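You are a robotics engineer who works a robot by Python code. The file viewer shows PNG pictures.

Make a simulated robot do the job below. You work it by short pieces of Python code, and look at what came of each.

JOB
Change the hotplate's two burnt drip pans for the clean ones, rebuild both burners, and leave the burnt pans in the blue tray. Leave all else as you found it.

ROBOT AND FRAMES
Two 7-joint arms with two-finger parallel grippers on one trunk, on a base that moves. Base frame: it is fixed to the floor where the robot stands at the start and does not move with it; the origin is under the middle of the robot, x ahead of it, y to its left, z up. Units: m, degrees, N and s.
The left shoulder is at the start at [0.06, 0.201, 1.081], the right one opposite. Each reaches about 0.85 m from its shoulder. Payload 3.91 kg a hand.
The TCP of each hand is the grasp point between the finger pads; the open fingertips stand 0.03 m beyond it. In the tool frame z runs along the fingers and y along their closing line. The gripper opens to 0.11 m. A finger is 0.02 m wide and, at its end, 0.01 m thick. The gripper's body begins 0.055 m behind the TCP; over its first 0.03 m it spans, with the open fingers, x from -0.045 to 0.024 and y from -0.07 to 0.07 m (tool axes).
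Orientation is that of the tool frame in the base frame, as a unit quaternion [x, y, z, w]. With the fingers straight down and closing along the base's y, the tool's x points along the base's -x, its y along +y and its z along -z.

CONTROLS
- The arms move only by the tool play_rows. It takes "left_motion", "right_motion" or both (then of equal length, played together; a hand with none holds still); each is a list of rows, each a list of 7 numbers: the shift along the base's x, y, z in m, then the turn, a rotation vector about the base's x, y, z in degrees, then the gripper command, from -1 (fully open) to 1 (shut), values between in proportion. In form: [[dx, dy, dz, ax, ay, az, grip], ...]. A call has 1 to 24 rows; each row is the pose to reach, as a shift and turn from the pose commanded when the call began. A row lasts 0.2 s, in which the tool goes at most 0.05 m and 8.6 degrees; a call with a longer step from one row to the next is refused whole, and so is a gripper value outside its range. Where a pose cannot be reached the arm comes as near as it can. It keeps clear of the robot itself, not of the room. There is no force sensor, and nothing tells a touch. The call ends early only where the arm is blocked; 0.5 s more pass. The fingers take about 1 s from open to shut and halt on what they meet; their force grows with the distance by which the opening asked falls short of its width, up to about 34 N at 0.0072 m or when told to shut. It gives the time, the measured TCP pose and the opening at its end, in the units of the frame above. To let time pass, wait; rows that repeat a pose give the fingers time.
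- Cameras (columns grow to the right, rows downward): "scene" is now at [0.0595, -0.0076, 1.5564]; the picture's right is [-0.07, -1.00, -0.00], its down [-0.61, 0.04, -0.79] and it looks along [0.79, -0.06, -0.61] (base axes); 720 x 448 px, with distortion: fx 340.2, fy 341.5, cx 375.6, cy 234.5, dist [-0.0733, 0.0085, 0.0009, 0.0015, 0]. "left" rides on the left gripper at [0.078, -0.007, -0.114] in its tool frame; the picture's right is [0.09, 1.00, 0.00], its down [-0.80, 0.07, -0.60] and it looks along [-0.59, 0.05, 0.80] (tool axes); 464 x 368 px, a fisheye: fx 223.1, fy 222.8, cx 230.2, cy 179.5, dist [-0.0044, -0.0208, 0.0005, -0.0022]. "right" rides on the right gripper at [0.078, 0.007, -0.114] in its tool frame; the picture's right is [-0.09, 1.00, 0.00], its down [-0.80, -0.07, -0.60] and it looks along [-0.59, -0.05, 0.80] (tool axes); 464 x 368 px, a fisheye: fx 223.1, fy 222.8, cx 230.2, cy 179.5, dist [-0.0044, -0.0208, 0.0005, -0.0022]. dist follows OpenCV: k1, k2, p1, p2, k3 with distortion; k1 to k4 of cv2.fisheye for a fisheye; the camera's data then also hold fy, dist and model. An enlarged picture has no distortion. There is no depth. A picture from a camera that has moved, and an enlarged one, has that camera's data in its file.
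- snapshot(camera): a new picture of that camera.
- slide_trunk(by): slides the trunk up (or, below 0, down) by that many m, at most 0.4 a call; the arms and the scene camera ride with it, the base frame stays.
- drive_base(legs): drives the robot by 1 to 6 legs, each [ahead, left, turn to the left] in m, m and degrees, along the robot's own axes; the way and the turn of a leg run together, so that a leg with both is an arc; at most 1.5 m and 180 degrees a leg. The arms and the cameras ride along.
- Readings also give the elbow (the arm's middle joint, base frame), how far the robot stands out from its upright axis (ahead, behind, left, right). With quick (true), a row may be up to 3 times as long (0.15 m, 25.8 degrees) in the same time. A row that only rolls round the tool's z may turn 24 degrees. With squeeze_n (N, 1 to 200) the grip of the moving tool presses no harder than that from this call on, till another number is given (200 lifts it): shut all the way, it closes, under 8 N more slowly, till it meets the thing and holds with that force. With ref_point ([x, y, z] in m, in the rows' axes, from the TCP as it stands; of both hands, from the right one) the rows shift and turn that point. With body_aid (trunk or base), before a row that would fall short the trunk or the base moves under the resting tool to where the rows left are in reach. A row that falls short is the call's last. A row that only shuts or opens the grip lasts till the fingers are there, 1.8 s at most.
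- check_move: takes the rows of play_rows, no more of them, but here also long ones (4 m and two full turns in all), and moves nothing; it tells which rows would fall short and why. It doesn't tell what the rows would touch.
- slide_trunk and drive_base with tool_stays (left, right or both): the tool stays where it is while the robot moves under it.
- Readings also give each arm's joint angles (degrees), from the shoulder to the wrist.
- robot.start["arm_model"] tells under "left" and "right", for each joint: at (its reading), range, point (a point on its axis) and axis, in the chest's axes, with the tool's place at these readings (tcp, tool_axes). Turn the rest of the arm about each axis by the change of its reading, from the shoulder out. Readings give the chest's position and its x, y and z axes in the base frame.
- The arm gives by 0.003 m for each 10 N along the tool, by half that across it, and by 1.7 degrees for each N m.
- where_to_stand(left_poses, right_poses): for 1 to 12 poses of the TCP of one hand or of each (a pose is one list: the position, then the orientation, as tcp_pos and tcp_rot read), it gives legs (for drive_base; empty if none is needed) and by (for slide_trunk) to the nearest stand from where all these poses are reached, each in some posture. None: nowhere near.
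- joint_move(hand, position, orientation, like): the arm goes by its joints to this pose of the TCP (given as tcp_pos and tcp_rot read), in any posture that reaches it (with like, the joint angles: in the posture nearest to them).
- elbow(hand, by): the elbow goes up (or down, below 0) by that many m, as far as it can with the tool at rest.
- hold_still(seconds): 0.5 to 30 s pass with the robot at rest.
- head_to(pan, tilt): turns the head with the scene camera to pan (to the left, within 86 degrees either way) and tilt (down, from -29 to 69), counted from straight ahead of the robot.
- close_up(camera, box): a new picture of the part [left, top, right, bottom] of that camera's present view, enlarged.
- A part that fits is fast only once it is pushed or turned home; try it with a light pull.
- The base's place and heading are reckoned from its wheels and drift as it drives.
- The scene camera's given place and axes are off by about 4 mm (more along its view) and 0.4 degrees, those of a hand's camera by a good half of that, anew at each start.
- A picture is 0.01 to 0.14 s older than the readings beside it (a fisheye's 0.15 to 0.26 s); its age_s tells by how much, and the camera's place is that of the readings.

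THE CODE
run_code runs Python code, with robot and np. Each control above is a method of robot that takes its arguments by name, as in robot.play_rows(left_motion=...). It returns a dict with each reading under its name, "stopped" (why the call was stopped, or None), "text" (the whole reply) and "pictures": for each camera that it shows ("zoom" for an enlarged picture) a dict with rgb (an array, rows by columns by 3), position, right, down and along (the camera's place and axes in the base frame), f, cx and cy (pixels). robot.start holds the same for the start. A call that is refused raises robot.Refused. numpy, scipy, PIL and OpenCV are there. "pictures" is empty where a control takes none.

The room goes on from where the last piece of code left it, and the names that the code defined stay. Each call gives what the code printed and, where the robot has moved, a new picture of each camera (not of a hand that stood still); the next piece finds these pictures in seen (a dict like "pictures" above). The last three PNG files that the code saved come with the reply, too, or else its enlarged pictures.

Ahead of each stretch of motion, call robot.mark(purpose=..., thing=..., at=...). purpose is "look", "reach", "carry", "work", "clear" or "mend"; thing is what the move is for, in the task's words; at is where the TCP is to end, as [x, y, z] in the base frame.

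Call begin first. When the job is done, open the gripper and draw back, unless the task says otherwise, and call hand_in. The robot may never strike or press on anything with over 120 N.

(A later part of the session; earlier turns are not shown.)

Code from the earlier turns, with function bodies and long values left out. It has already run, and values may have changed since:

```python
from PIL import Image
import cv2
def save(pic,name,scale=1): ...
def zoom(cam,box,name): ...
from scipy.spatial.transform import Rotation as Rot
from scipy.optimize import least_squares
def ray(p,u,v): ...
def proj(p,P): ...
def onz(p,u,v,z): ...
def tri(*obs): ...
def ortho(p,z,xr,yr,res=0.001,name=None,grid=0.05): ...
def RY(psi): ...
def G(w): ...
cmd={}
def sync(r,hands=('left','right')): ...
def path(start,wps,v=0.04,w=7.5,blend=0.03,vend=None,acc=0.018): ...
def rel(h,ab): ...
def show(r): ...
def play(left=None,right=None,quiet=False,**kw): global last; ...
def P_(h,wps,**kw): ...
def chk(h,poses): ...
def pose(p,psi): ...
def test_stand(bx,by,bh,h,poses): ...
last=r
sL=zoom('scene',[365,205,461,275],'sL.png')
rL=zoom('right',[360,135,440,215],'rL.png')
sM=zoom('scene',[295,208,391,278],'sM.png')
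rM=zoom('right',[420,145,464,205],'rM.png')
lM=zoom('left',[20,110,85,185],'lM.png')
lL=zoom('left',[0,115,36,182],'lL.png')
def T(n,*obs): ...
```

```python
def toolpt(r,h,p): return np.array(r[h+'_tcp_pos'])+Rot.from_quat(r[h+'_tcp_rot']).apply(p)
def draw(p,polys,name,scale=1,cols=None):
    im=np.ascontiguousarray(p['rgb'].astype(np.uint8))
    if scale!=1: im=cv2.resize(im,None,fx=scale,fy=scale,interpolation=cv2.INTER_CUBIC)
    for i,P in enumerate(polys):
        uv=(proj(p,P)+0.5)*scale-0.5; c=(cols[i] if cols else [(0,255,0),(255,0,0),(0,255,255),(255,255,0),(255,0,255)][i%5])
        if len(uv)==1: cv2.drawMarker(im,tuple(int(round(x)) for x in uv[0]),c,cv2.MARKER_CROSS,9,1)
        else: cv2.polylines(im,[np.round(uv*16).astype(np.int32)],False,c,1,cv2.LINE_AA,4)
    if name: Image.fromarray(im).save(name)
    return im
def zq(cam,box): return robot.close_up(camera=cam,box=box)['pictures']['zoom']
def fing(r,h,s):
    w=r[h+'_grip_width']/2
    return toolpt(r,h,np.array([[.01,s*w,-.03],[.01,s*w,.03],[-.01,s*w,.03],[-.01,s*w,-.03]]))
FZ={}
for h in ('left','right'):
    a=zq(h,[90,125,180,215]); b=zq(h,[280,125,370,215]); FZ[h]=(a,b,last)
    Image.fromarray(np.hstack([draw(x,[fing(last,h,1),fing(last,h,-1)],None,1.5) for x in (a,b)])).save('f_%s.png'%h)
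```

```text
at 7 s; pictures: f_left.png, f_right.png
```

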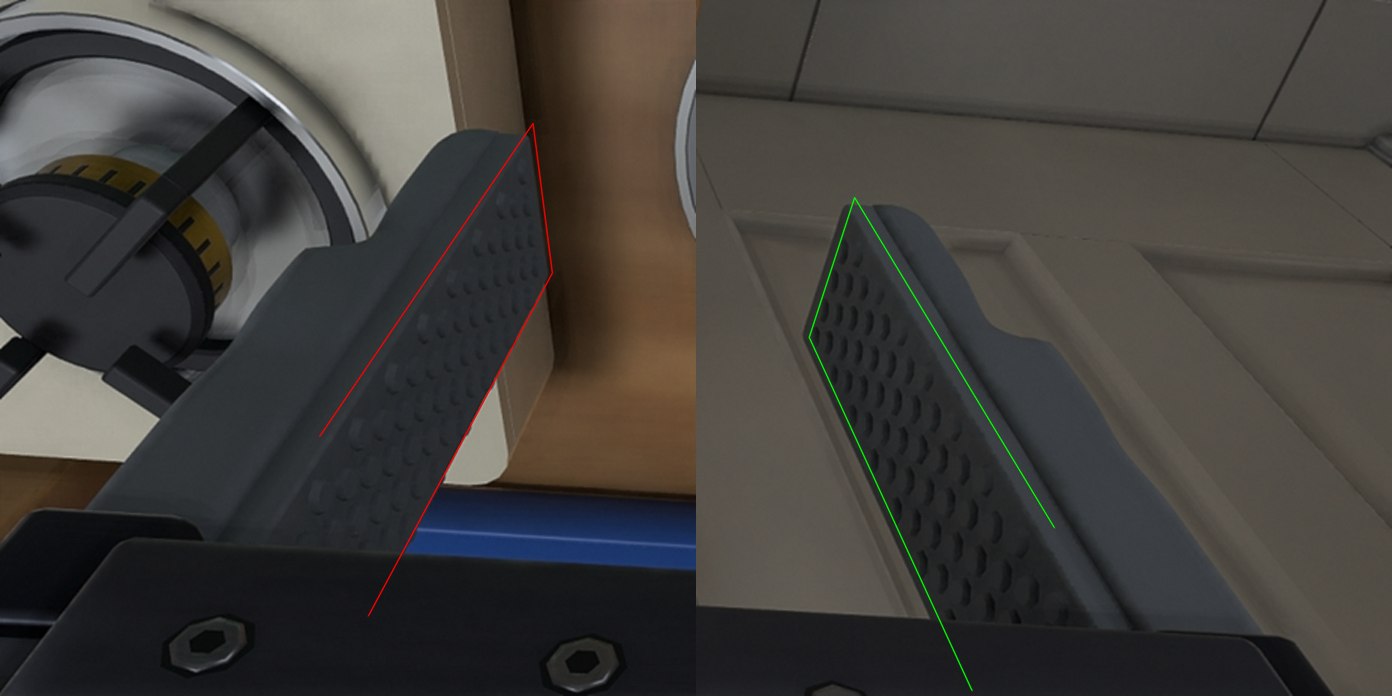

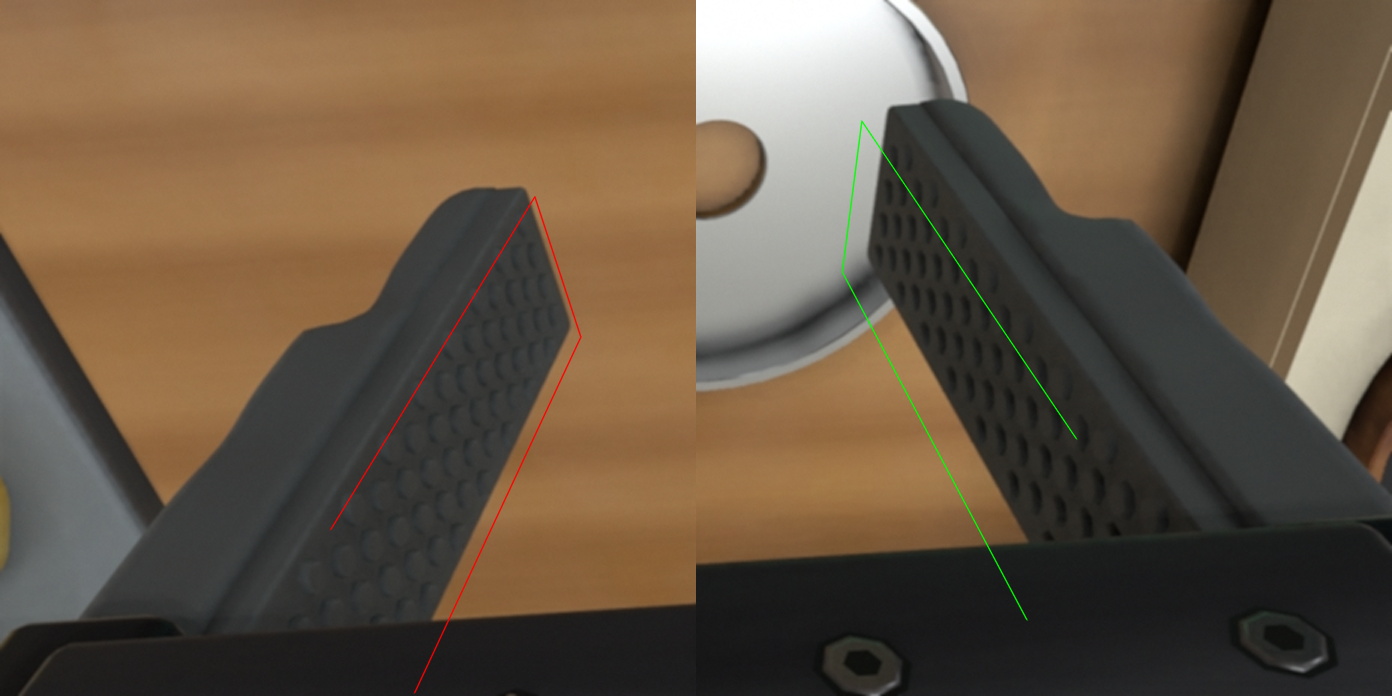

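```python
CAL={c:np.zeros(6) for c in ('scene','left','right')}
def fix(p,c,cal=None):
    d=(cal or CAL)[c]; R=np.stack([p['right'],p['down'],p['along']],1).astype(float)
    U,_,Vt=np.linalg.svd(R); R=U@Vt
    q=dict(p); q['position']=np.array(p['position'])+R@d[:3]; R=R@Rot.from_rotvec(d[3:]).as_matrix()
    q['right'],q['down'],q['along']=R.T; return q
OBS=[]; KN=[]
def ob(name,*l):
    for p,c,u,v in l: OBS.append((name,p,c,u,v))
for h,pts in (('left',[(533,132),(552,274),(846,203),(802,337)]),('right',[(526,187),(571,327),(888,106),(867,259)])):
    a,b,r=FZ[h]; w=r[h+'_grip_width']/2
    for (u,v),im,tp in zip(pts,(a,a,b,b),([.01,-w,.03],[-.01,-w,.03],[.01,w,.03],[-.01,w,.03])):
        if im is b: u-=696
        KN.append((toolpt(r,h,tp),im,h,(u+.5)/1.5-.5,(v+.5)/1.5-.5))
s_,l_,r_='scene','left','right'
ob('dotL',(rL,r_,249,95),(lL,l_,40,56))
ob('dotM',(rM,r_,342,65),(lM,l_,183,80),(lL,l_,452,94))
ob('Lnl',(sL,s_,251,285),(rL,r_,408,231),(lL,l_,78,205))
ob('Lfl',(sL,s_,229,67),(rL,r_,283,366),(lL,l_,256,392))
ob('Lfr',(sL,s_,478,55),(lL,l_,53,376))
ob('Lnr',(sL,s_,519,265),(rL,r_,196,243))
ob('Mnl',(sM,s_,228,272),(lM,l_,229,238))
ob('Mnr',(sM,s_,460,261),(lM,l_,35,226),(rM,r_,303,236))
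ob('Mfl',(sM,s_,232,84),(lM,l_,314,380),(rM,r_,324,349))
ob('Mfr',(sM,s_,452,73),(lM,l_,156,369),(rM,r_,168,357))
PT={}
def bundle(verbose=True):
    names=sorted({o[0] for o in OBS}); cams=['scene','left','right']
    X0=[tri(*[(fix(p,c),u,v) for n,p,c,u,v in OBS if n==m])[0] for m in names]
    def perp(P,p,c,u,v,cal):
        o,d=ray(fix(p,c,cal),u,v); e=(P-o)-d*((P-o)@d); return e,np.linalg.norm(P-o)
    def res(x):
        cal={c:x[6*i:6*i+6] for i,c in enumerate(cams)}; X=x[18:].reshape(-1,3); out=[]
        for n,p,c,u,v in OBS:
            e,D=perp(X[names.index(n)],p,c,u,v,cal); out.append(e/(0.0004+0.0008*D))
        for P,p,c,u,v in KN: out.append(perp(P,p,c,u,v,cal)[0]/0.0003)
        for c in cams:
            k=1 if c=='scene' else 0.6
            out.append(cal[c][:3]/(k*np.array([.003,.003,.006]))); out.append(cal[c][3:]/np.radians(0.35*k))
        return np.concatenate(out)
    s=least_squares(res,np.r_[np.concatenate([CAL[c] for c in cams]),np.ravel(X0)],x_scale=0.001,loss='soft_l1',f_scale=2)
    for i,c in enumerate(cams): CAL[c]=s.x[6*i:6*i+6]; print(c,np.round(CAL[c][:3]*1000,1),np.round(np.degrees(CAL[c][3:]),2))
    for n,X in zip(names,s.x[18:].reshape(-1,3)):
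        PT[n]=X
        if verbose: print(n,X,[(c[0],round(float(np.linalg.norm(perp(X,p,c,u,v,CAL)[0])*1000),1)) for m,p,c,u,v in OBS if m==n])
    print('known',[round(float(np.linalg.norm(perp(*k,CAL)[0])*1000),1) for k in KN])
bundle()
lP=zoom('left',[168,88,268,188],'lP.png'); rP=zoom('right',[235,92,330,187],'rP.png')
sP1=zq('scene',[165,235,260,300]); sP2=zq('scene',[460,238,550,300])
Image.fromarray(np.vstack([sP1['rgb'],sP2['rgb']])).save('sP.png')
```

```text
scene [-0.8  0.7  6.6] [-0.07 -0.11  0.09]
left [ 0.2  0.1 -1.4] [0.14 0.05 0.23]
right [-1.4 -0.1  5.5] [-0.26  0.15  0.15]
Lfl [ 0.7212 -0.2764  0.9452] [('s', 0.6), ('r', 0.8), ('l', 1.2)]
Lfr [ 0.7087 -0.3593  0.9455] [('s', 0.3), ('l', 0.2)]
Lnl [ 0.6371 -0.2634  0.9445] [('s', 0.5), ('r', 1.1), ('l', 1.4)]
Lnr [ 0.6257 -0.3473  0.9449] [('s', 0.9), ('r', 0.4)]
Mfl [ 0.7372 -0.1294  0.9447] [('s', 0.8), ('l', 0.4), ('r', 0.5)]
Mfr [ 0.7262 -0.2001  0.9451] [('s', 0.3), ('l', 0.3), ('r', 0.4)]
Mnl [ 0.6651 -0.1186  0.9438] [('s', 0.6), ('l', 0.3)]
Mnr [ 0.6551 -0.1908  0.9451] [('s', 1.2), ('l', 0.3), ('r', 0.6)]
dotL [ 0.5898 -0.3006  0.8944] [('r', 0.3), ('l', 0.4)]
dotM [ 0.6121 -0.1468  0.894 ] [('r', 0.0), ('l', 0.1), ('l', 0.1)]
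known [0.2, 0.5, 0.4, 0.2, 0.3, 0.5, 0.3, 0.2]
at 7 s; pictures: lP.png, rP.png, sP.png
```

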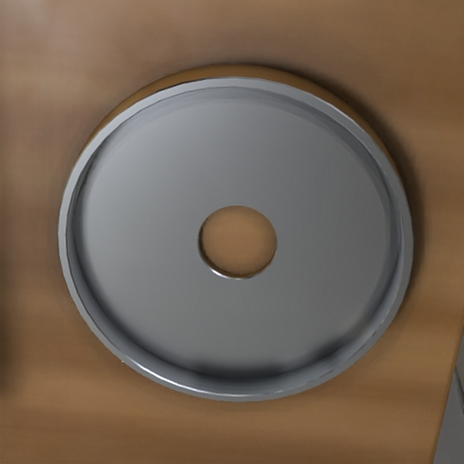

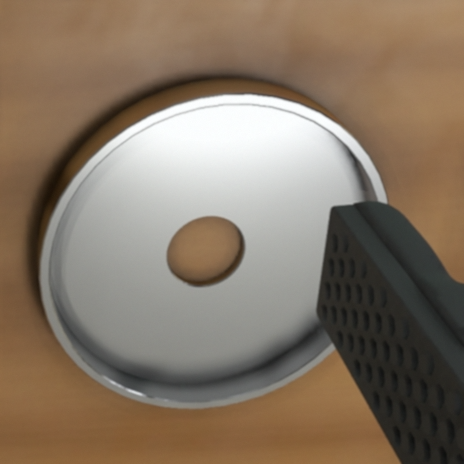

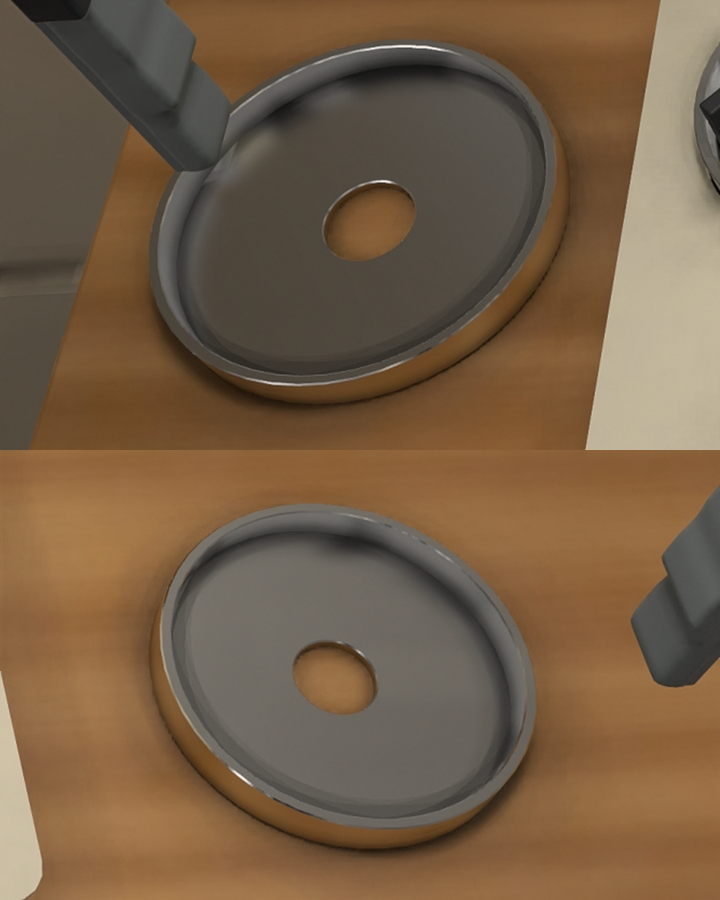

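```python
from scipy.ndimage import map_coordinates, gaussian_filter
def circ(c,R,n=120,a0=0,a1=360):
    a=np.radians(np.linspace(a0,a1,n)); return np.stack([c[0]+R*np.cos(a),c[1]+R*np.sin(a),np.full(n,c[2])],1)
def fitc(views,init,fixz=None,fixR=None):
    rays=[ray(fix(p,c),u,v) for p,c,pts in views for u,v in pts]
    O=np.array([r[0] for r in rays]);D=np.array([r[1] for r in rays])
    def res(x):
        z=x[2] if fixz is None else fixz; R=x[3] if fixR is None else fixR
        P=O+D*((z-O[:,2])/D[:,2])[:,None]; d=P[:,:2]-x[:2]; n=np.linalg.norm(d,axis=1)
        t=np.stack([-d[:,1]/n,d[:,0]/n,0*n],1); m=np.cross(t,D); m/=np.linalg.norm(m,axis=1)[:,None]
        k=np.abs(m[:,0]*d[:,0]/n+m[:,1]*d[:,1]/n)
        return np.r_[(n-R)*k*1000,(x[2]-z),(x[3]-R)]
    s=least_squares(res,np.array(init,float),loss='cauchy',f_scale=0.3,x_scale=0.001)
    x=s.x.copy()
    if fixz is not None:x[2]=fixz
    if fixR is not None:x[3]=fixR
    return x,float(np.median(np.abs(s.fun[:-2])))
def snap(p,c,x,chan,sign,span=0.003,a0=0,a1=360,n=90,thr=2.0):
    q=fix(p,c); I=gaussian_filter(chan(p['rgb'].astype(float)),1.0); out=[]
    rs=np.linspace(-span,span,61)
    for a in np.radians(np.linspace(a0,a1,n,endpoint=False)):
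        uv=proj(q,np.stack([x[0]+(x[3]+rs)*np.cos(a),x[1]+(x[3]+rs)*np.sin(a),np.full(61,x[2])],1))
        if uv.min()<2 or uv[:,0].max()>I.shape[1]-3 or uv[:,1].max()>I.shape[0]-3: continue
        pr=map_coordinates(I,[uv[:,1],uv[:,0]],order=1); g=np.gradient(pr)/max(np.linalg.norm(uv[1]-uv[0]),1e-6)
        g=np.abs(g) if sign==0 else g*sign; k=int(np.argmax(g))
        if 1<k<59 and g[k]>thr: out.append(tuple(uv[k]))
    return out
def auto(views,init,chan,sign,spans=(0.006,0.003,0.0015),**kw):
    x=np.array(init,float)
    for sp in spans:
        V=[(v[0],v[1],snap(v[0],v[1],x,chan,sign,sp,*v[2:])) for v in views]
        x,e=fitc(V,x,**kw)
    print(np.round(x,4),'med mm %.2f'%e,[len(v[2]) for v in V]); return x
sat=lambda I:255*(I[...,0]-I[...,2])/(I[...,0]+I[...,2]+20)
lum=lambda I:I.mean(2)
h1=T('holeL',(fix(lP,l_),238,242),(fix(sP1,s_),369,221)); h2=T('holeM',(fix(rP,r_),205,251),(fix(sP2,s_),335,228))
cHL=auto([(lP,l_),(sP1,s_)],[*h1,0.015],sat,-1,spans=(0.003,0.0015))
cHM=auto([(rP,r_),(sP2,s_)],[*h2,0.015],sat,-1,spans=(0.003,0.0015))
cPL=auto([(lP,l_),(sP1,s_)],[h1[0],h1[1],h1[2]+.012,0.067],sat,1)
cPM=auto([(rP,r_),(sP2,s_)],[h2[0],h2[1],h2[2]+.012,0.058],sat,1)
def cc(x,**k): return circ(x[:3],x[3],**k)
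def pan_ov(x,h): return [cc(x),cc(h),circ(x[:3],x[3]-0.003),circ([x[0],x[1],x[2]-0.015],x[3])]
Image.fromarray(np.hstack([draw(fix(lP,l_),pan_ov(cPL,cHL),None,1.5),draw(fix(rP,r_),pan_ov(cPM,cHM),None,1.5)])).save('a.png')
Image.fromarray(np.vstack([draw(fix(sP1,s_),pan_ov(cPL,cHL),None,1.3),draw(fix(sP2,s_),pan_ov(cPM,cHM),None,1.3)])).save('b.png')
```

```text
holeL [0.737  0.1441 0.8405] [0.9 0.9]
holeM [ 0.5947 -0.5085  0.8399] [0.5 0.5]
[0.7359 0.1441 0.8409 0.0149] med mm 0.16 [90, 57]
[ 0.5947 -0.5085  0.8394  0.0129] med mm 0.27 [90, 90]
[0.7372 0.1437 0.8534 0.0658] med mm 0.25 [69, 84]
[ 0.5944 -0.5086  0.8521  0.0581] med mm 0.26 [82, 90]
at 7 s; pictures: a.png, b.png
```

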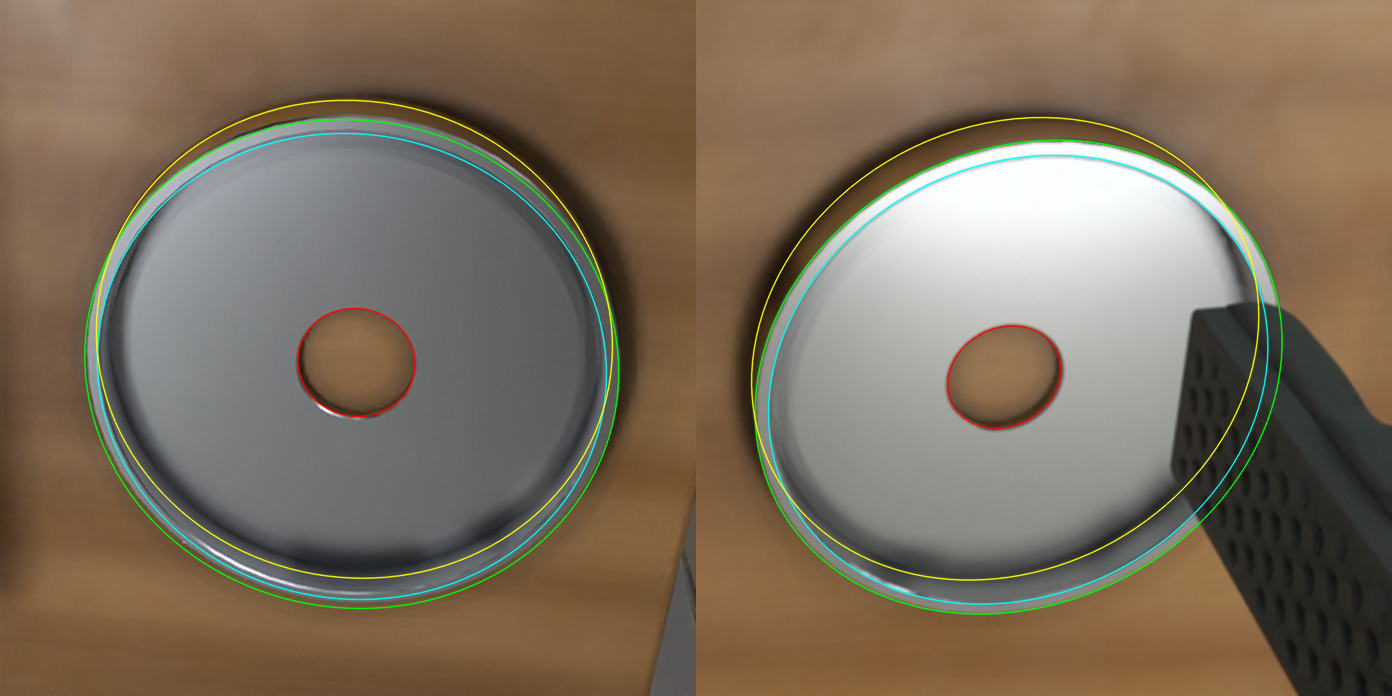

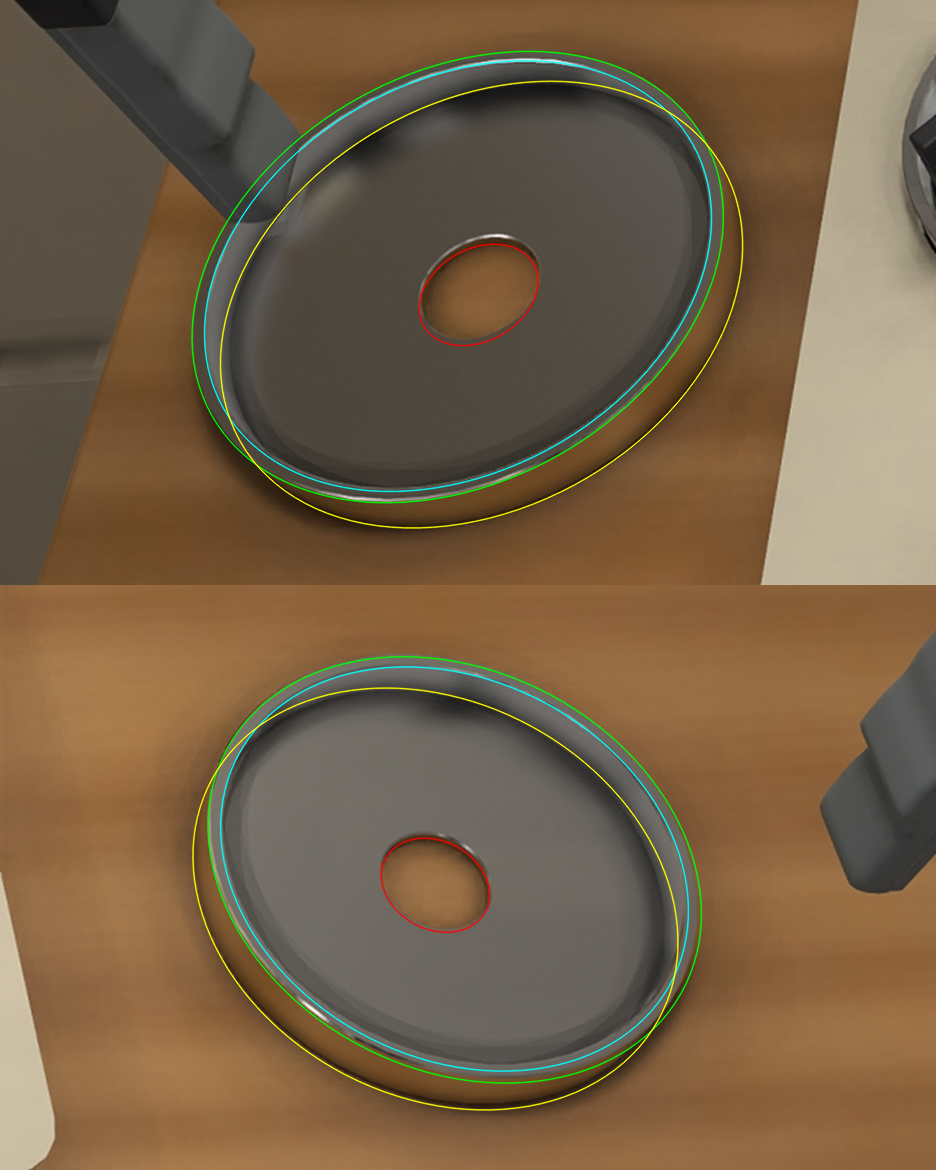

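```python
gL=np.mean([PT[k] for k in ('Lfl','Lfr','Lnl','Lnr')],0); gM=np.mean([PT[k] for k in ('Mfl','Mfr','Mnl','Mnr')],0)
for g,n in ((gL,'L'),(gM,'M')):
    print(g,[(k,round(float(np.linalg.norm((PT[n+k]-g)[:2])),4),round(float(np.degrees(np.arctan2(*(PT[n+k]-g)[1::-1]))),1)) for k in ('fl','fr','nl','nr')])
capL,e=fitc([(sL,s_,[(257,195),(266,235),(300,272),(365,291),(420,280),(460,245),(473,195),(440,125),(365,101),(320,110)])],[*gL[:2],0.93,0.036],fixz=0.930); print(capL,e)
def ov(c,Rp,Rc): return [circ([c[0],c[1],0.9035],Rp),circ([c[0],c[1],0.894],Rp),circ([c[0],c[1],0.934],Rc),circ([c[0],c[1],0.918],Rc)]
Image.fromarray(np.vstack([draw(fix(sL,s_),ov(gL,.066,.035),None,1.3),draw(fix(sM,s_),ov(gM,.058,.029),None,1.3)])).save('a.png')
Image.fromarray(np.vstack([np.hstack([draw(fix(rL,r_),ov(gL,.066,.035),None,1.4),draw(fix(lL,l_),ov(gL,.066,.035),None,1.4)]),np.hstack([draw(fix(rM,r_),ov(gM,.058,.029),None,1.4),draw(fix(lM,l_),ov(gM,.058,.029),None,1.4)])])).save('b.png')
```

```text
[ 0.6732 -0.3116  0.945 ] [('fl', 0.0595, 36.3), ('fr', 0.0595, -53.4), ('nl', 0.0602, 126.8), ('nr', 0.0594, -143.1)]
[ 0.6959 -0.1597  0.9447] [('fl', 0.0512, 36.3), ('fr', 0.0505, -53.1), ('nl', 0.0514, 126.8), ('nr', 0.0513, -142.7)]
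[ 0.6716 -0.3104  0.93    0.0365] 0.24718871709048604
at 7 s; pictures: a.png, b.png
```

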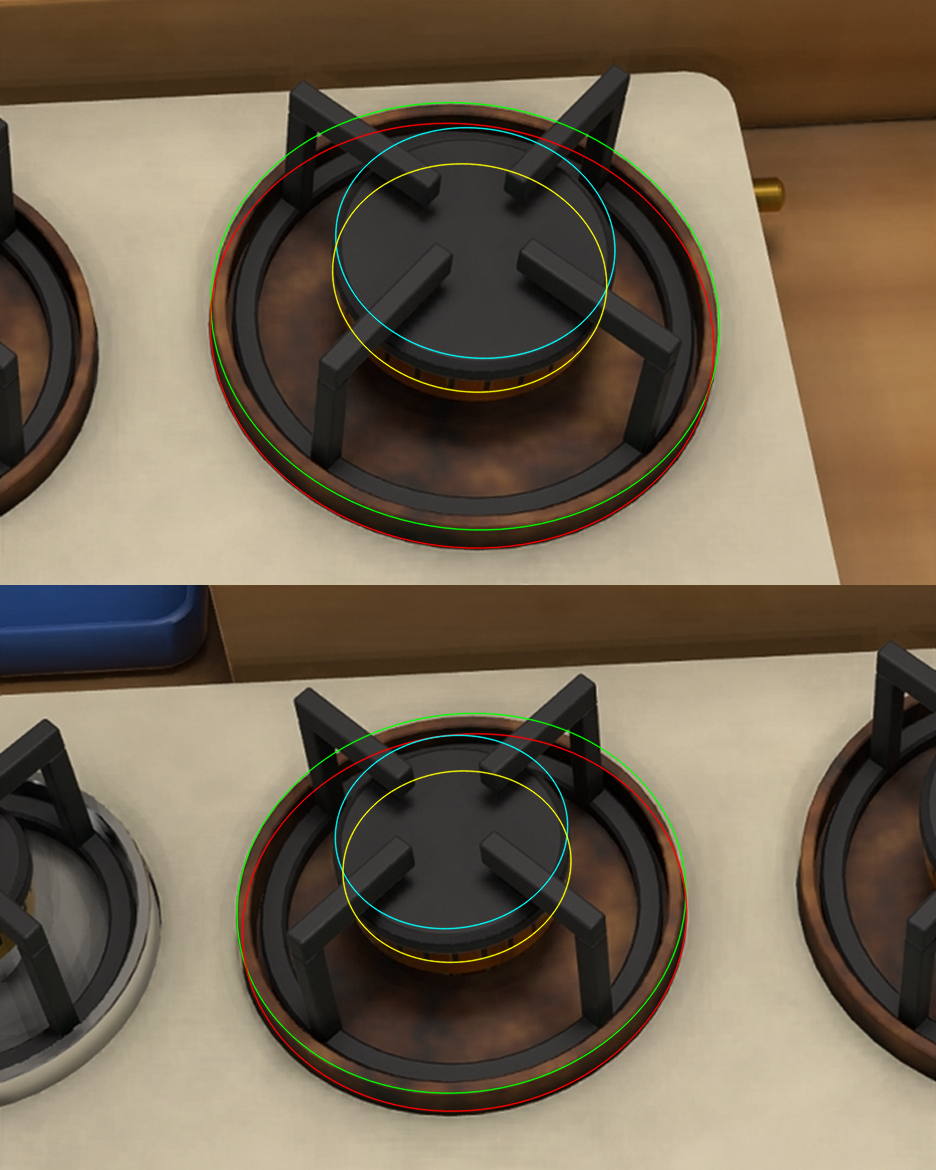

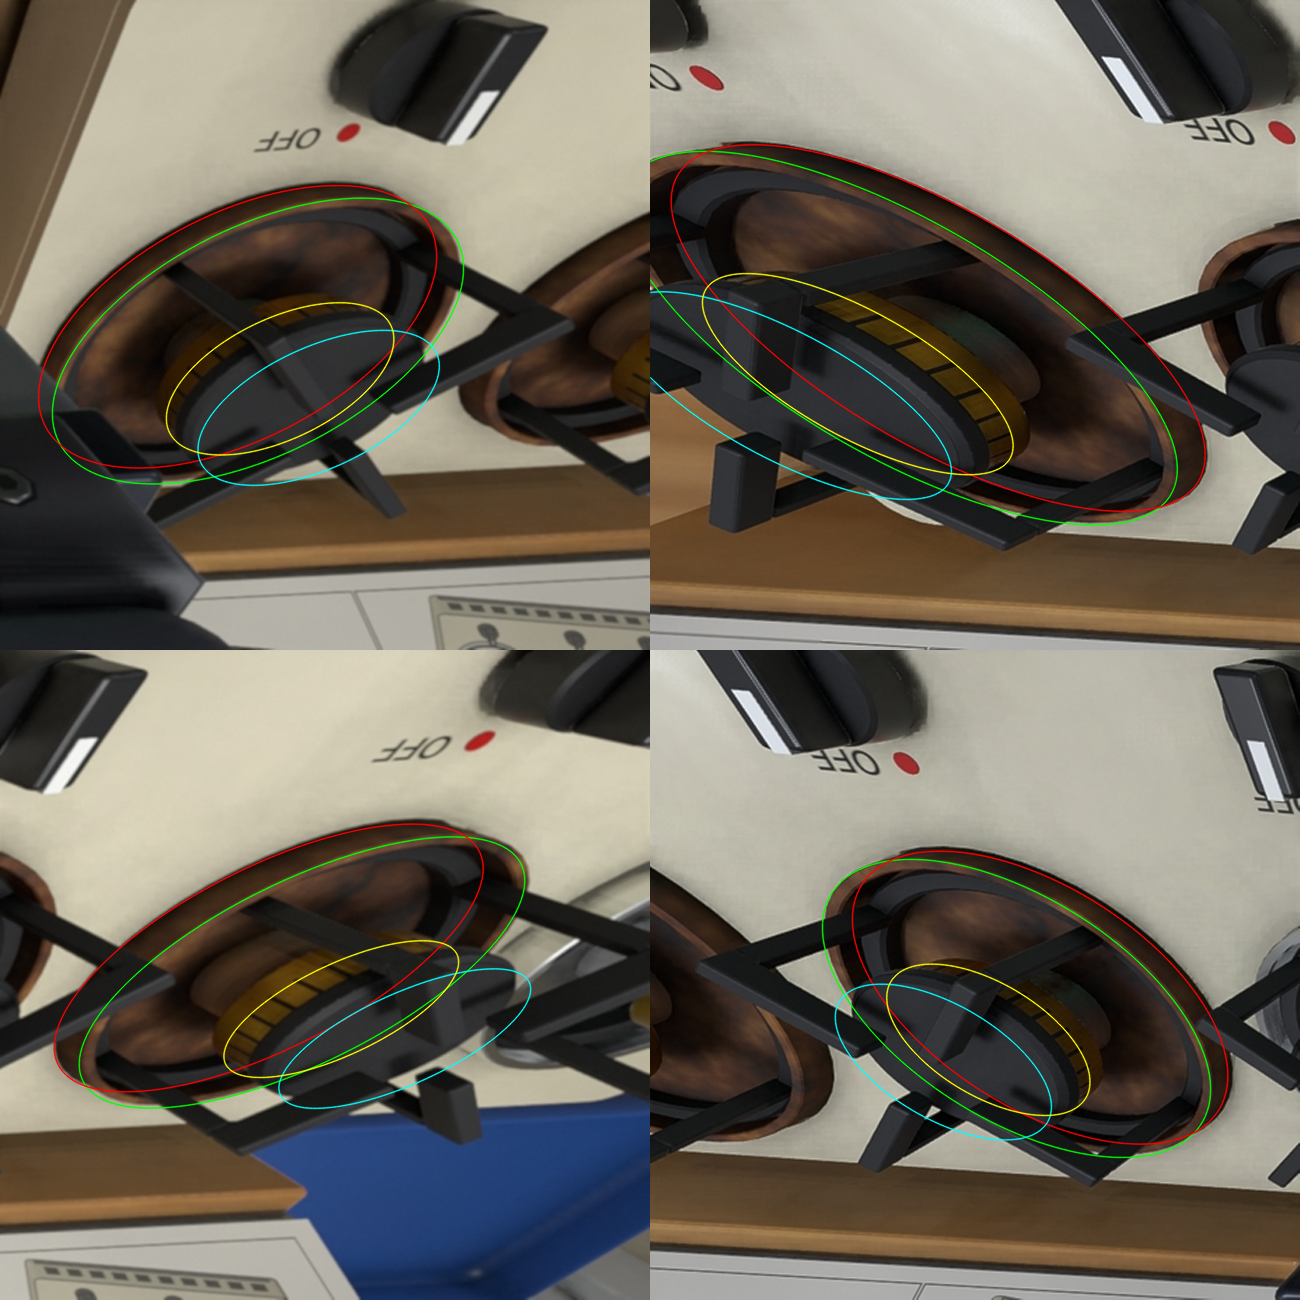

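```python
def dirv(a): return np.array([np.cos(np.radians(a)),np.sin(np.radians(a)),0.])
Z=np.array([0,0,1.])
ZT=0.8375
YG=36.8
gripGL=np.array([gL[0],gL[1],0.956])+0.051*dirv(YG-180)
ab=P_('right',[(gripGL+0.07*Z,RY(YG),G(0.034)),(gripGL,RY(YG),G(0.034),0.025)],v=0.045,blend=0.04)
print(len(ab)); chk('right',ab)
robot.mark(purpose='reach',thing='grate of the large burner',at=list(gripGL))
r=play(right=ab)
a=zq('right',[150,60,330,215]); 
b=zq('scene',[365,190,480,275])
draw(fix(a,r_),[fing(last,'right',1),fing(last,'right',-1),PT['Lnr'][None],PT['Lnl'][None],PT['dotL'][None],circ([gL[0],gL[1],0.9035],.066)],'a.png',1.8)
draw(fix(b,s_),[fing(last,'right',1),fing(last,'right',-1)],'b.png');
```

```text
11
every row is in reach
left [0.6592 0.1673 1.0597] yaw,pitch,roll [-7.8  0.1  0. ] w 0.1099 err mm [ 0.1  0.4 -0.1] [-4.9, 3.5, -22.0, 107.3, -19.8, 64.8, -9.2]
right [ 0.6309 -0.3413  0.9567] yaw,pitch,roll [36.6  0.   0.1] w 0.0347 err mm [-1.4  0.8  0.7] [-2.1, 27.8, 13.3, 113.8, -34.2, 49.7, -5.4]
t 9.7 stopped None chest [0.2534, -0.1401, 1.0812]
at 10 s; pictures: scene, right, a.png, b.png
```

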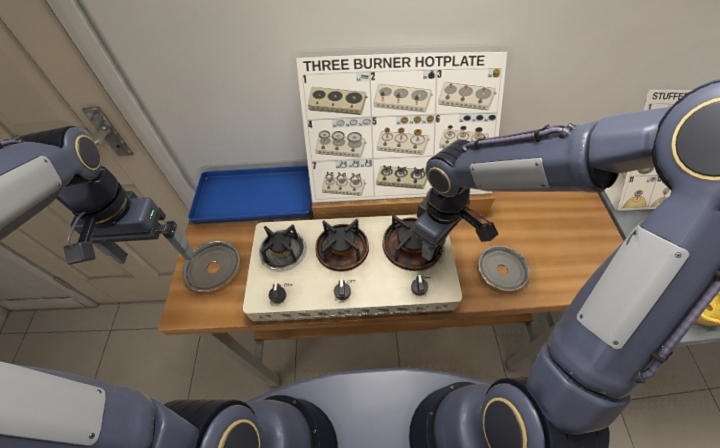

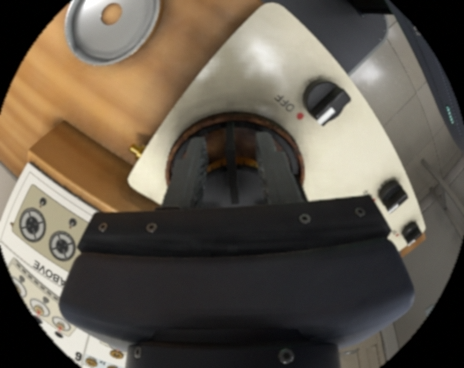

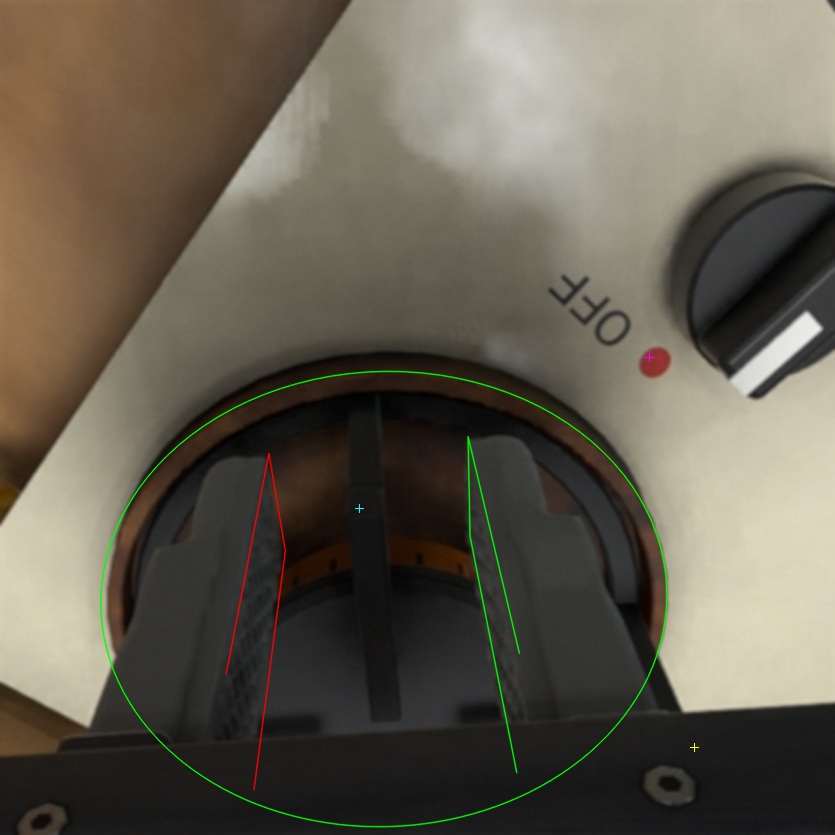

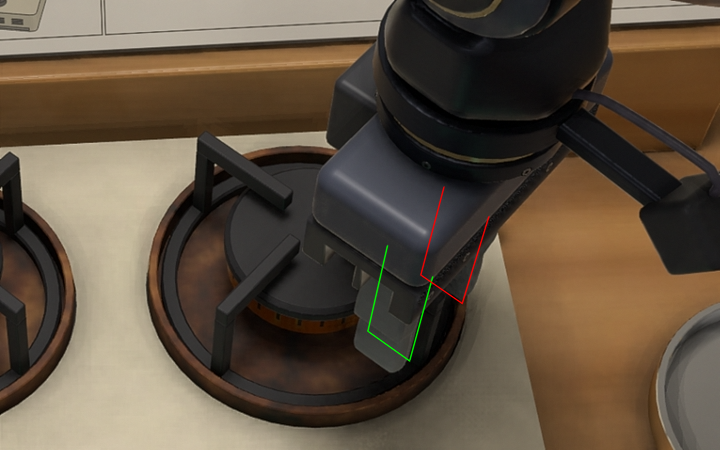

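```python
def zoom_at(cam,P,half=22):
    full=robot.snapshot(camera=cam)['pictures'][cam]; H,W=full['rgb'].shape[:2]
    u,v=proj(fix(full,cam),P)[0]
    if not(5<u<W-5 and 5<v<H-5): return None
    return zq(cam,[int(max(0,u-half)),int(max(0,v-half)),int(min(W,u+half)),int(min(H,v+half))])
def adddots(cam,names=('dotL','dotM')):
    for n in names:
        p=zoom_at(cam,PT[n],36)
        if p is None: continue
        u,v=proj(fix(p,cam),PT[n])[0]; I=p['rgb'].astype(float)
        m=((I[...,0]>1.9*I[...,1])&(I[...,0]>1.8*I[...,2])&(I[...,0]>90)).astype(np.uint8)
        k,lab,st,ce=cv2.connectedComponentsWithStats(m)
        c=[i for i in range(1,k) if st[i,4]>25 and np.hypot(*(ce[i]-[u,v]))<25]
        if c:
            i=max(c,key=lambda i:st[i,4]); OBS.append((n,p,cam,*ce[i])); print(n,cam,'off px',np.round(ce[i]-[u,v],1),st[i,2:])
adddots('right')
pre_GL=zq('right',[150,60,330,215])
def hold(h,g,n=1): return [(cmd[h][0],cmd[h][1],g)]*n
robot.mark(purpose='reach',thing='grate of the large burner',at=list(gripGL))
r=play(right=hold('right',1))
atGL=last
robot.mark(purpose='carry',thing='grate of the large burner',at=list(gripGL+0.06*Z))
r=play(right=P_('right',[(gripGL+0.06*Z,RY(YG),1,0.022)]))
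a=zq('right',[150,60,330,215]); 
b=zq('scene',[365,180,480,265]); save(b,'b.png')
Image.fromarray(np.hstack([pre_GL['rgb'],a['rgb']])).resize((1392,696)).save('a.png')
```

```text
dotL right off px [7.3 7.2] [  41   39 1231]
dotM right off px [ 7.4 -0.1] [12 10 79]
left [0.6592 0.1673 1.0596] yaw,pitch,roll [-7.8  0.1  0. ] w 0.1099 err mm [ 0.1  0.4 -0.2] [-4.9, 3.5, -22.0, 107.3, -19.8, 64.8, -9.2]
right [ 0.6312 -0.342   0.9579] yaw,pitch,roll [36.6  0.   0.1] w 0.0056 err mm [-1.1  0.1  1.9] [-2.0, 27.6, 13.3, 113.8, -34.2, 49.8, -5.5]
t 10.7 stopped None chest [0.2534, -0.1401, 1.0812]
left [0.6592 0.1673 1.0597] yaw,pitch,roll [-7.8  0.1  0. ] w 0.1099 err mm [ 0.1  0.4 -0.1] [-4.9, 3.5, -22.0, 107.3, -19.8, 64.8, -9.2]
right [ 0.6313 -0.3426  1.018 ] yaw,pitch,roll [36.6  0.1 -0.1] w 0.0056 err mm [-1.  -0.5  2. ] [-3.2, 21.2, 16.1, 109.9, -29.1, 60.0, -8.9]
t 11.9 stopped None chest [0.2534, -0.1401, 1.0812]
at 12 s; pictures: scene, right, b.png, a.png
```

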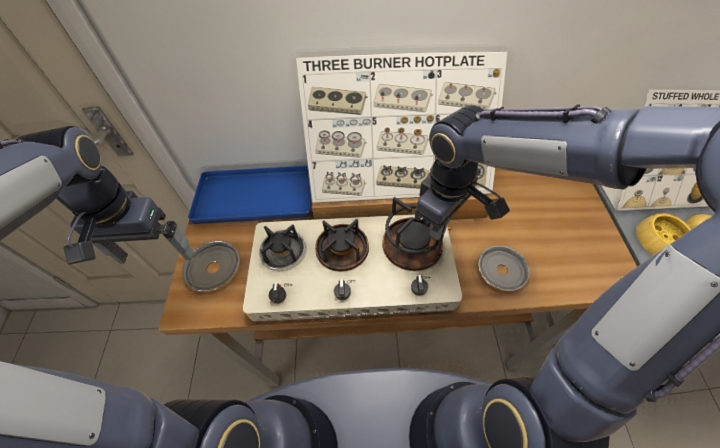

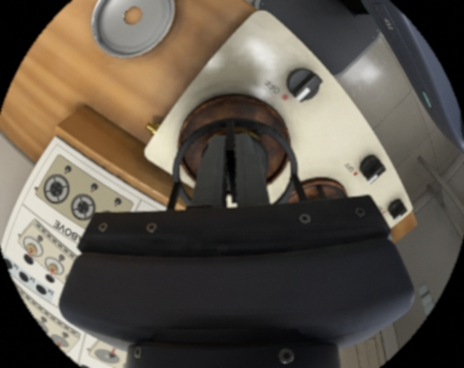

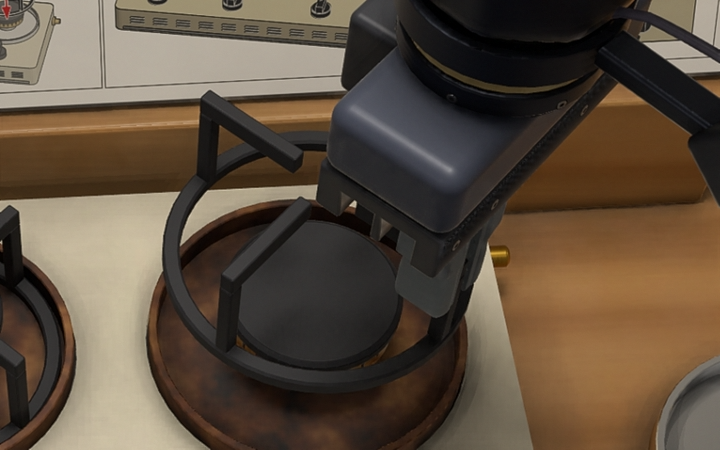

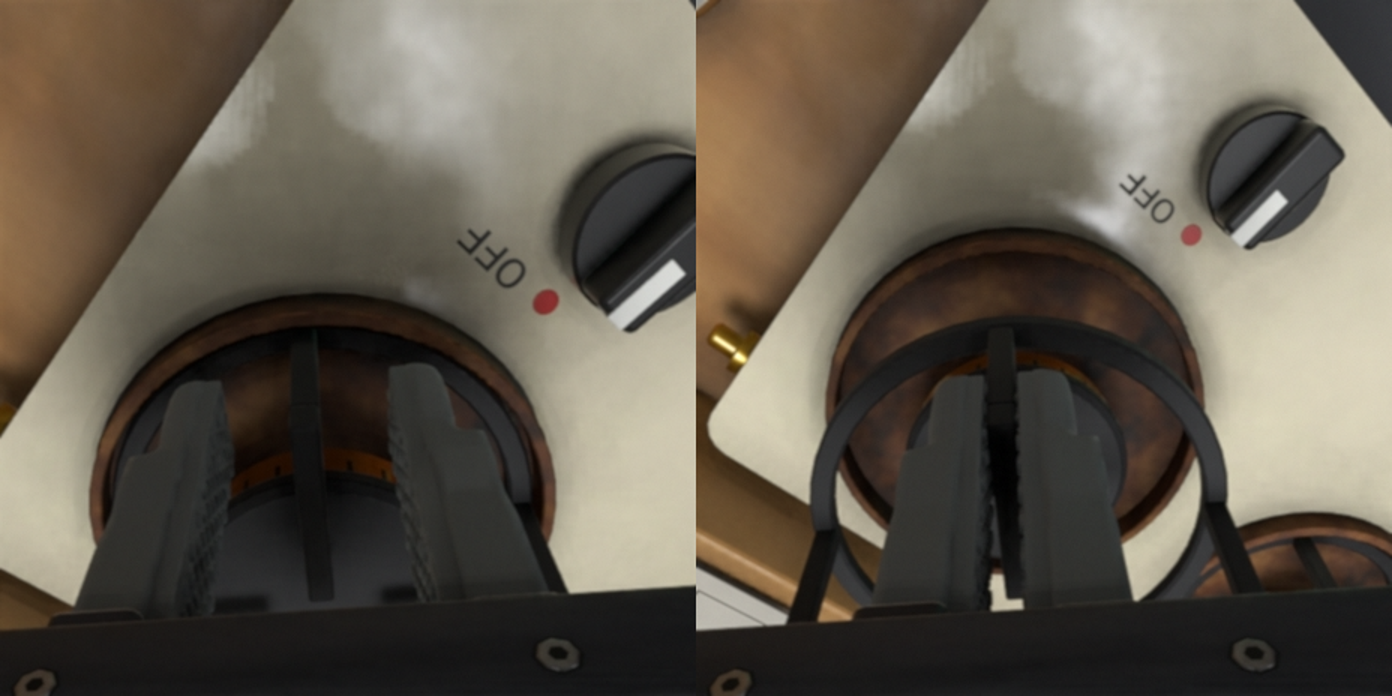

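```python
adddots('right'); bundle(False); print(PT['dotL'],PT['dotM'])
dz=last['right_tcp_pos'][2]-atGL['right_tcp_pos'][2]
gL=np.mean([PT[k] for k in ('Lfl','Lfr','Lnl','Lnr')],0); gM=np.mean([PT[k] for k in ('Mfl','Mfr','Mnl','Mnr')],0); print(gL,gM,dz)
pl=[circ([gL[0],gL[1],0.8915+dz],.060),circ([gL[0],gL[1],0.8975+dz],.060),(PT['Lfl']+dz*Z)[None],(PT['Lnl']+dz*Z)[None]]
draw(fix(b,s_),pl,'b.png',1.6); draw(fix(a,r_),pl,'a.png',1.8)
c=zq('left',[0,110,45,190]); draw(fix(c,l_),pl,'c.png',1.8);
```

```text
dotL right off px [12.8  7.8] [ 30  31 695]
dotM right off px [10.6  7.5] [ 22  17 271]
scene [-1.2  0.8  6.7] [-0.11 -0.17  0.11]
left [-0.   0.2 -1.4] [0.18 0.11 0.32]
right [-2.   0.4  5.4] [-0.07  0.32  0.12]
known [0.1, 0.6, 0.4, 0.2, 0.4, 0.5, 0.2, 0.3]
[ 0.5895 -0.2985  0.8943] [ 0.6112 -0.1447  0.8949]
[ 0.6728 -0.3104  0.9448] [ 0.6952 -0.1585  0.9449] 0.06010000000000004
at 12 s; pictures: b.png, a.png, c.png
```

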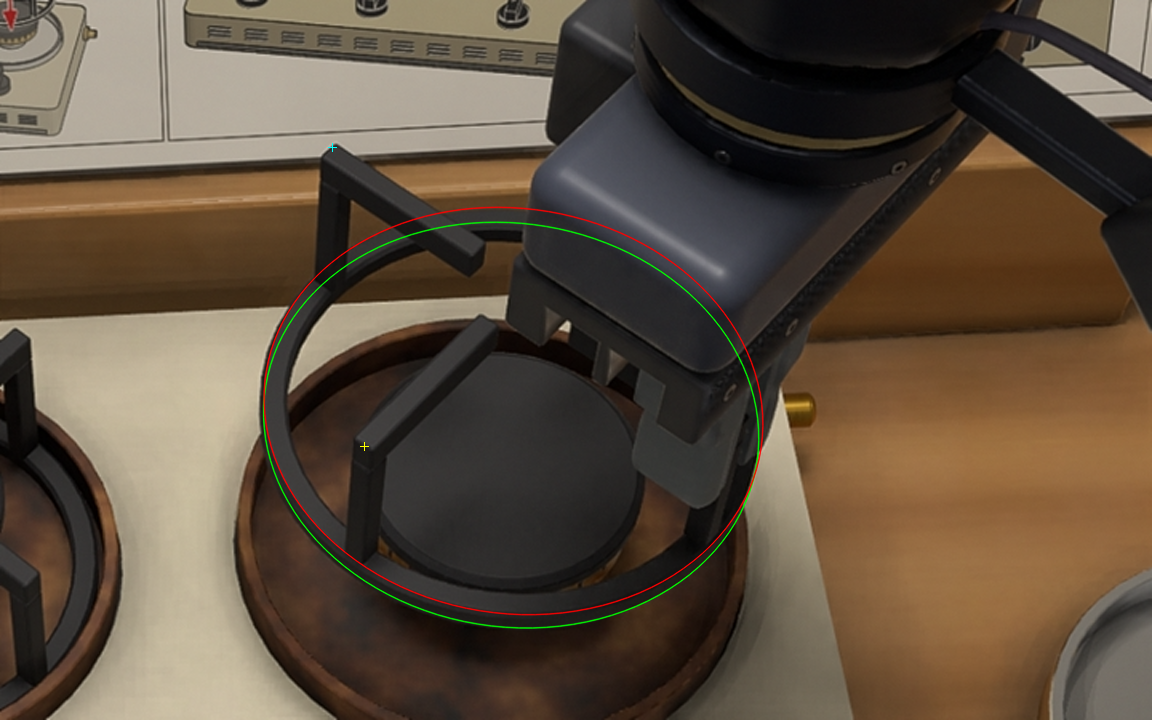

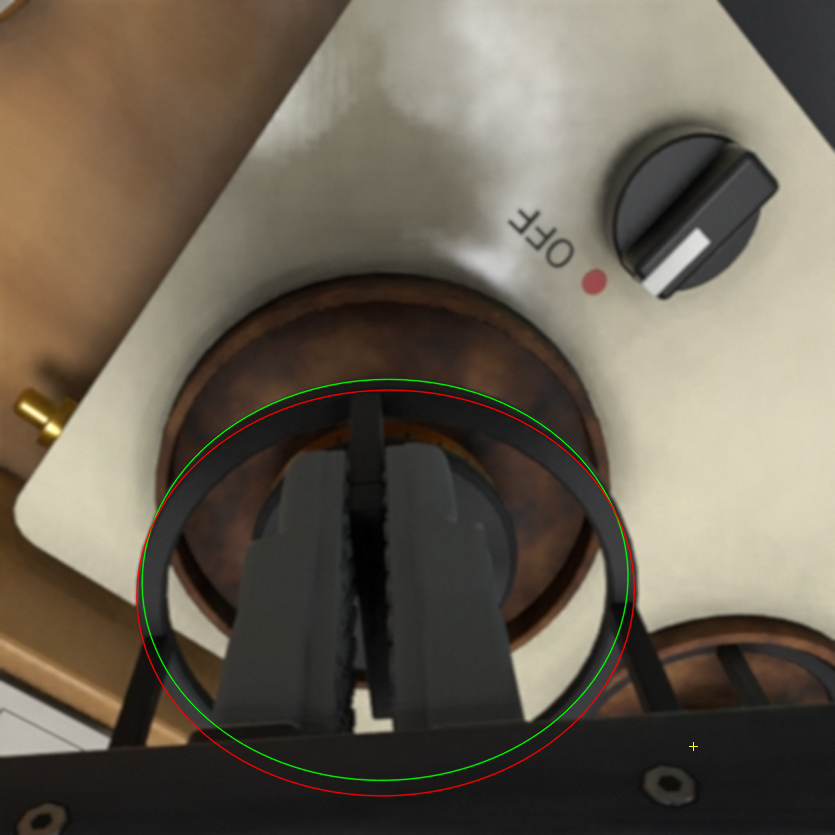

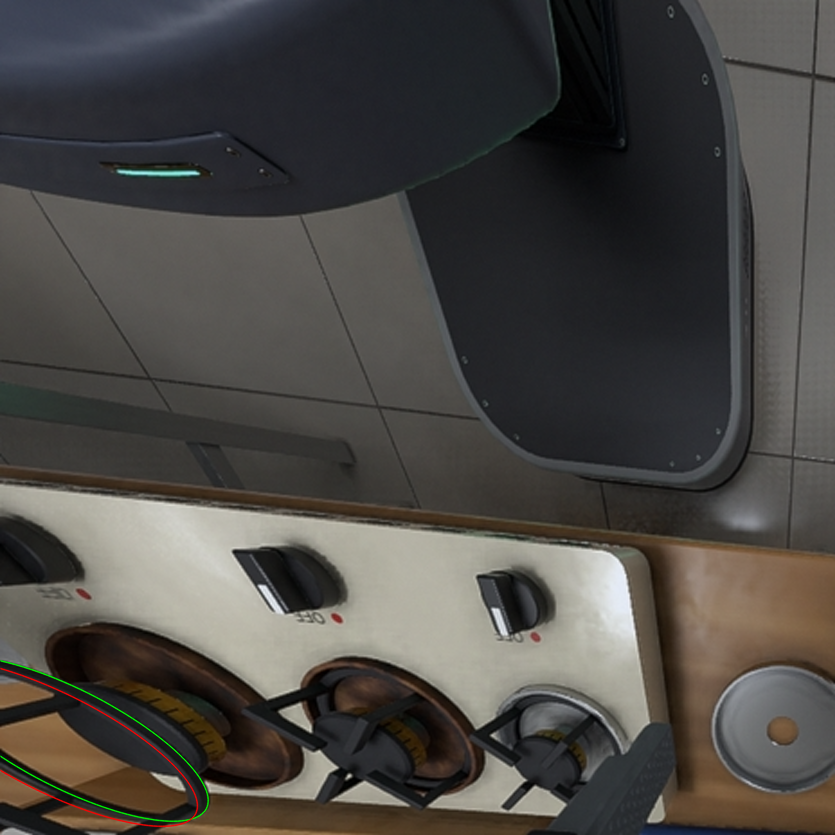

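```python
parkG=np.array([0.60,-0.695,0.9025])
ab=P_('right',[((0.612,-0.52,1.02),RY(YG),1),(parkG+0.075*Z,RY(YG),1),(parkG+0.012*Z,RY(YG),1,0.03),(parkG,RY(YG),1,0.008)],v=0.045,blend=0.05)
print(len(ab)); chk('right',ab)
robot.mark(purpose='carry',thing='grate of the large burner',at=list(parkG))
r=play(right=ab)
a2=zq('right',[150,60,330,215])
Image.fromarray(np.hstack([a['rgb'],a2['rgb']])).resize((1392,696)).save('a.png')
sL2=zoom('scene',[375,212,451,272],'sL2.png')
lL2=zoom('left',[0,120,30,180],'lL2.png')
```

```text
14
every row is in reach
left [0.6591 0.1665 1.0599] yaw,pitch,roll [-7.8  0.1  0.1] w 0.1099 err mm [ 0.  -0.4  0.1] [-4.9, 3.5, -22.0, 107.2, -19.8, 64.9, -9.2]
right [ 0.5985 -0.6955  0.9046] yaw,pitch,roll [36.6  0.1 -0. ] w 0.0056 err mm [-1.5 -0.5  2.1] [39.0, 32.0, 2.8, 87.9, -23.1, 50.0, -67.9]
t 15.2 stopped None chest [0.2528, -0.1416, 1.0801]
at 15 s; pictures: scene, right, a.png, sL2.png, lL2.png
```

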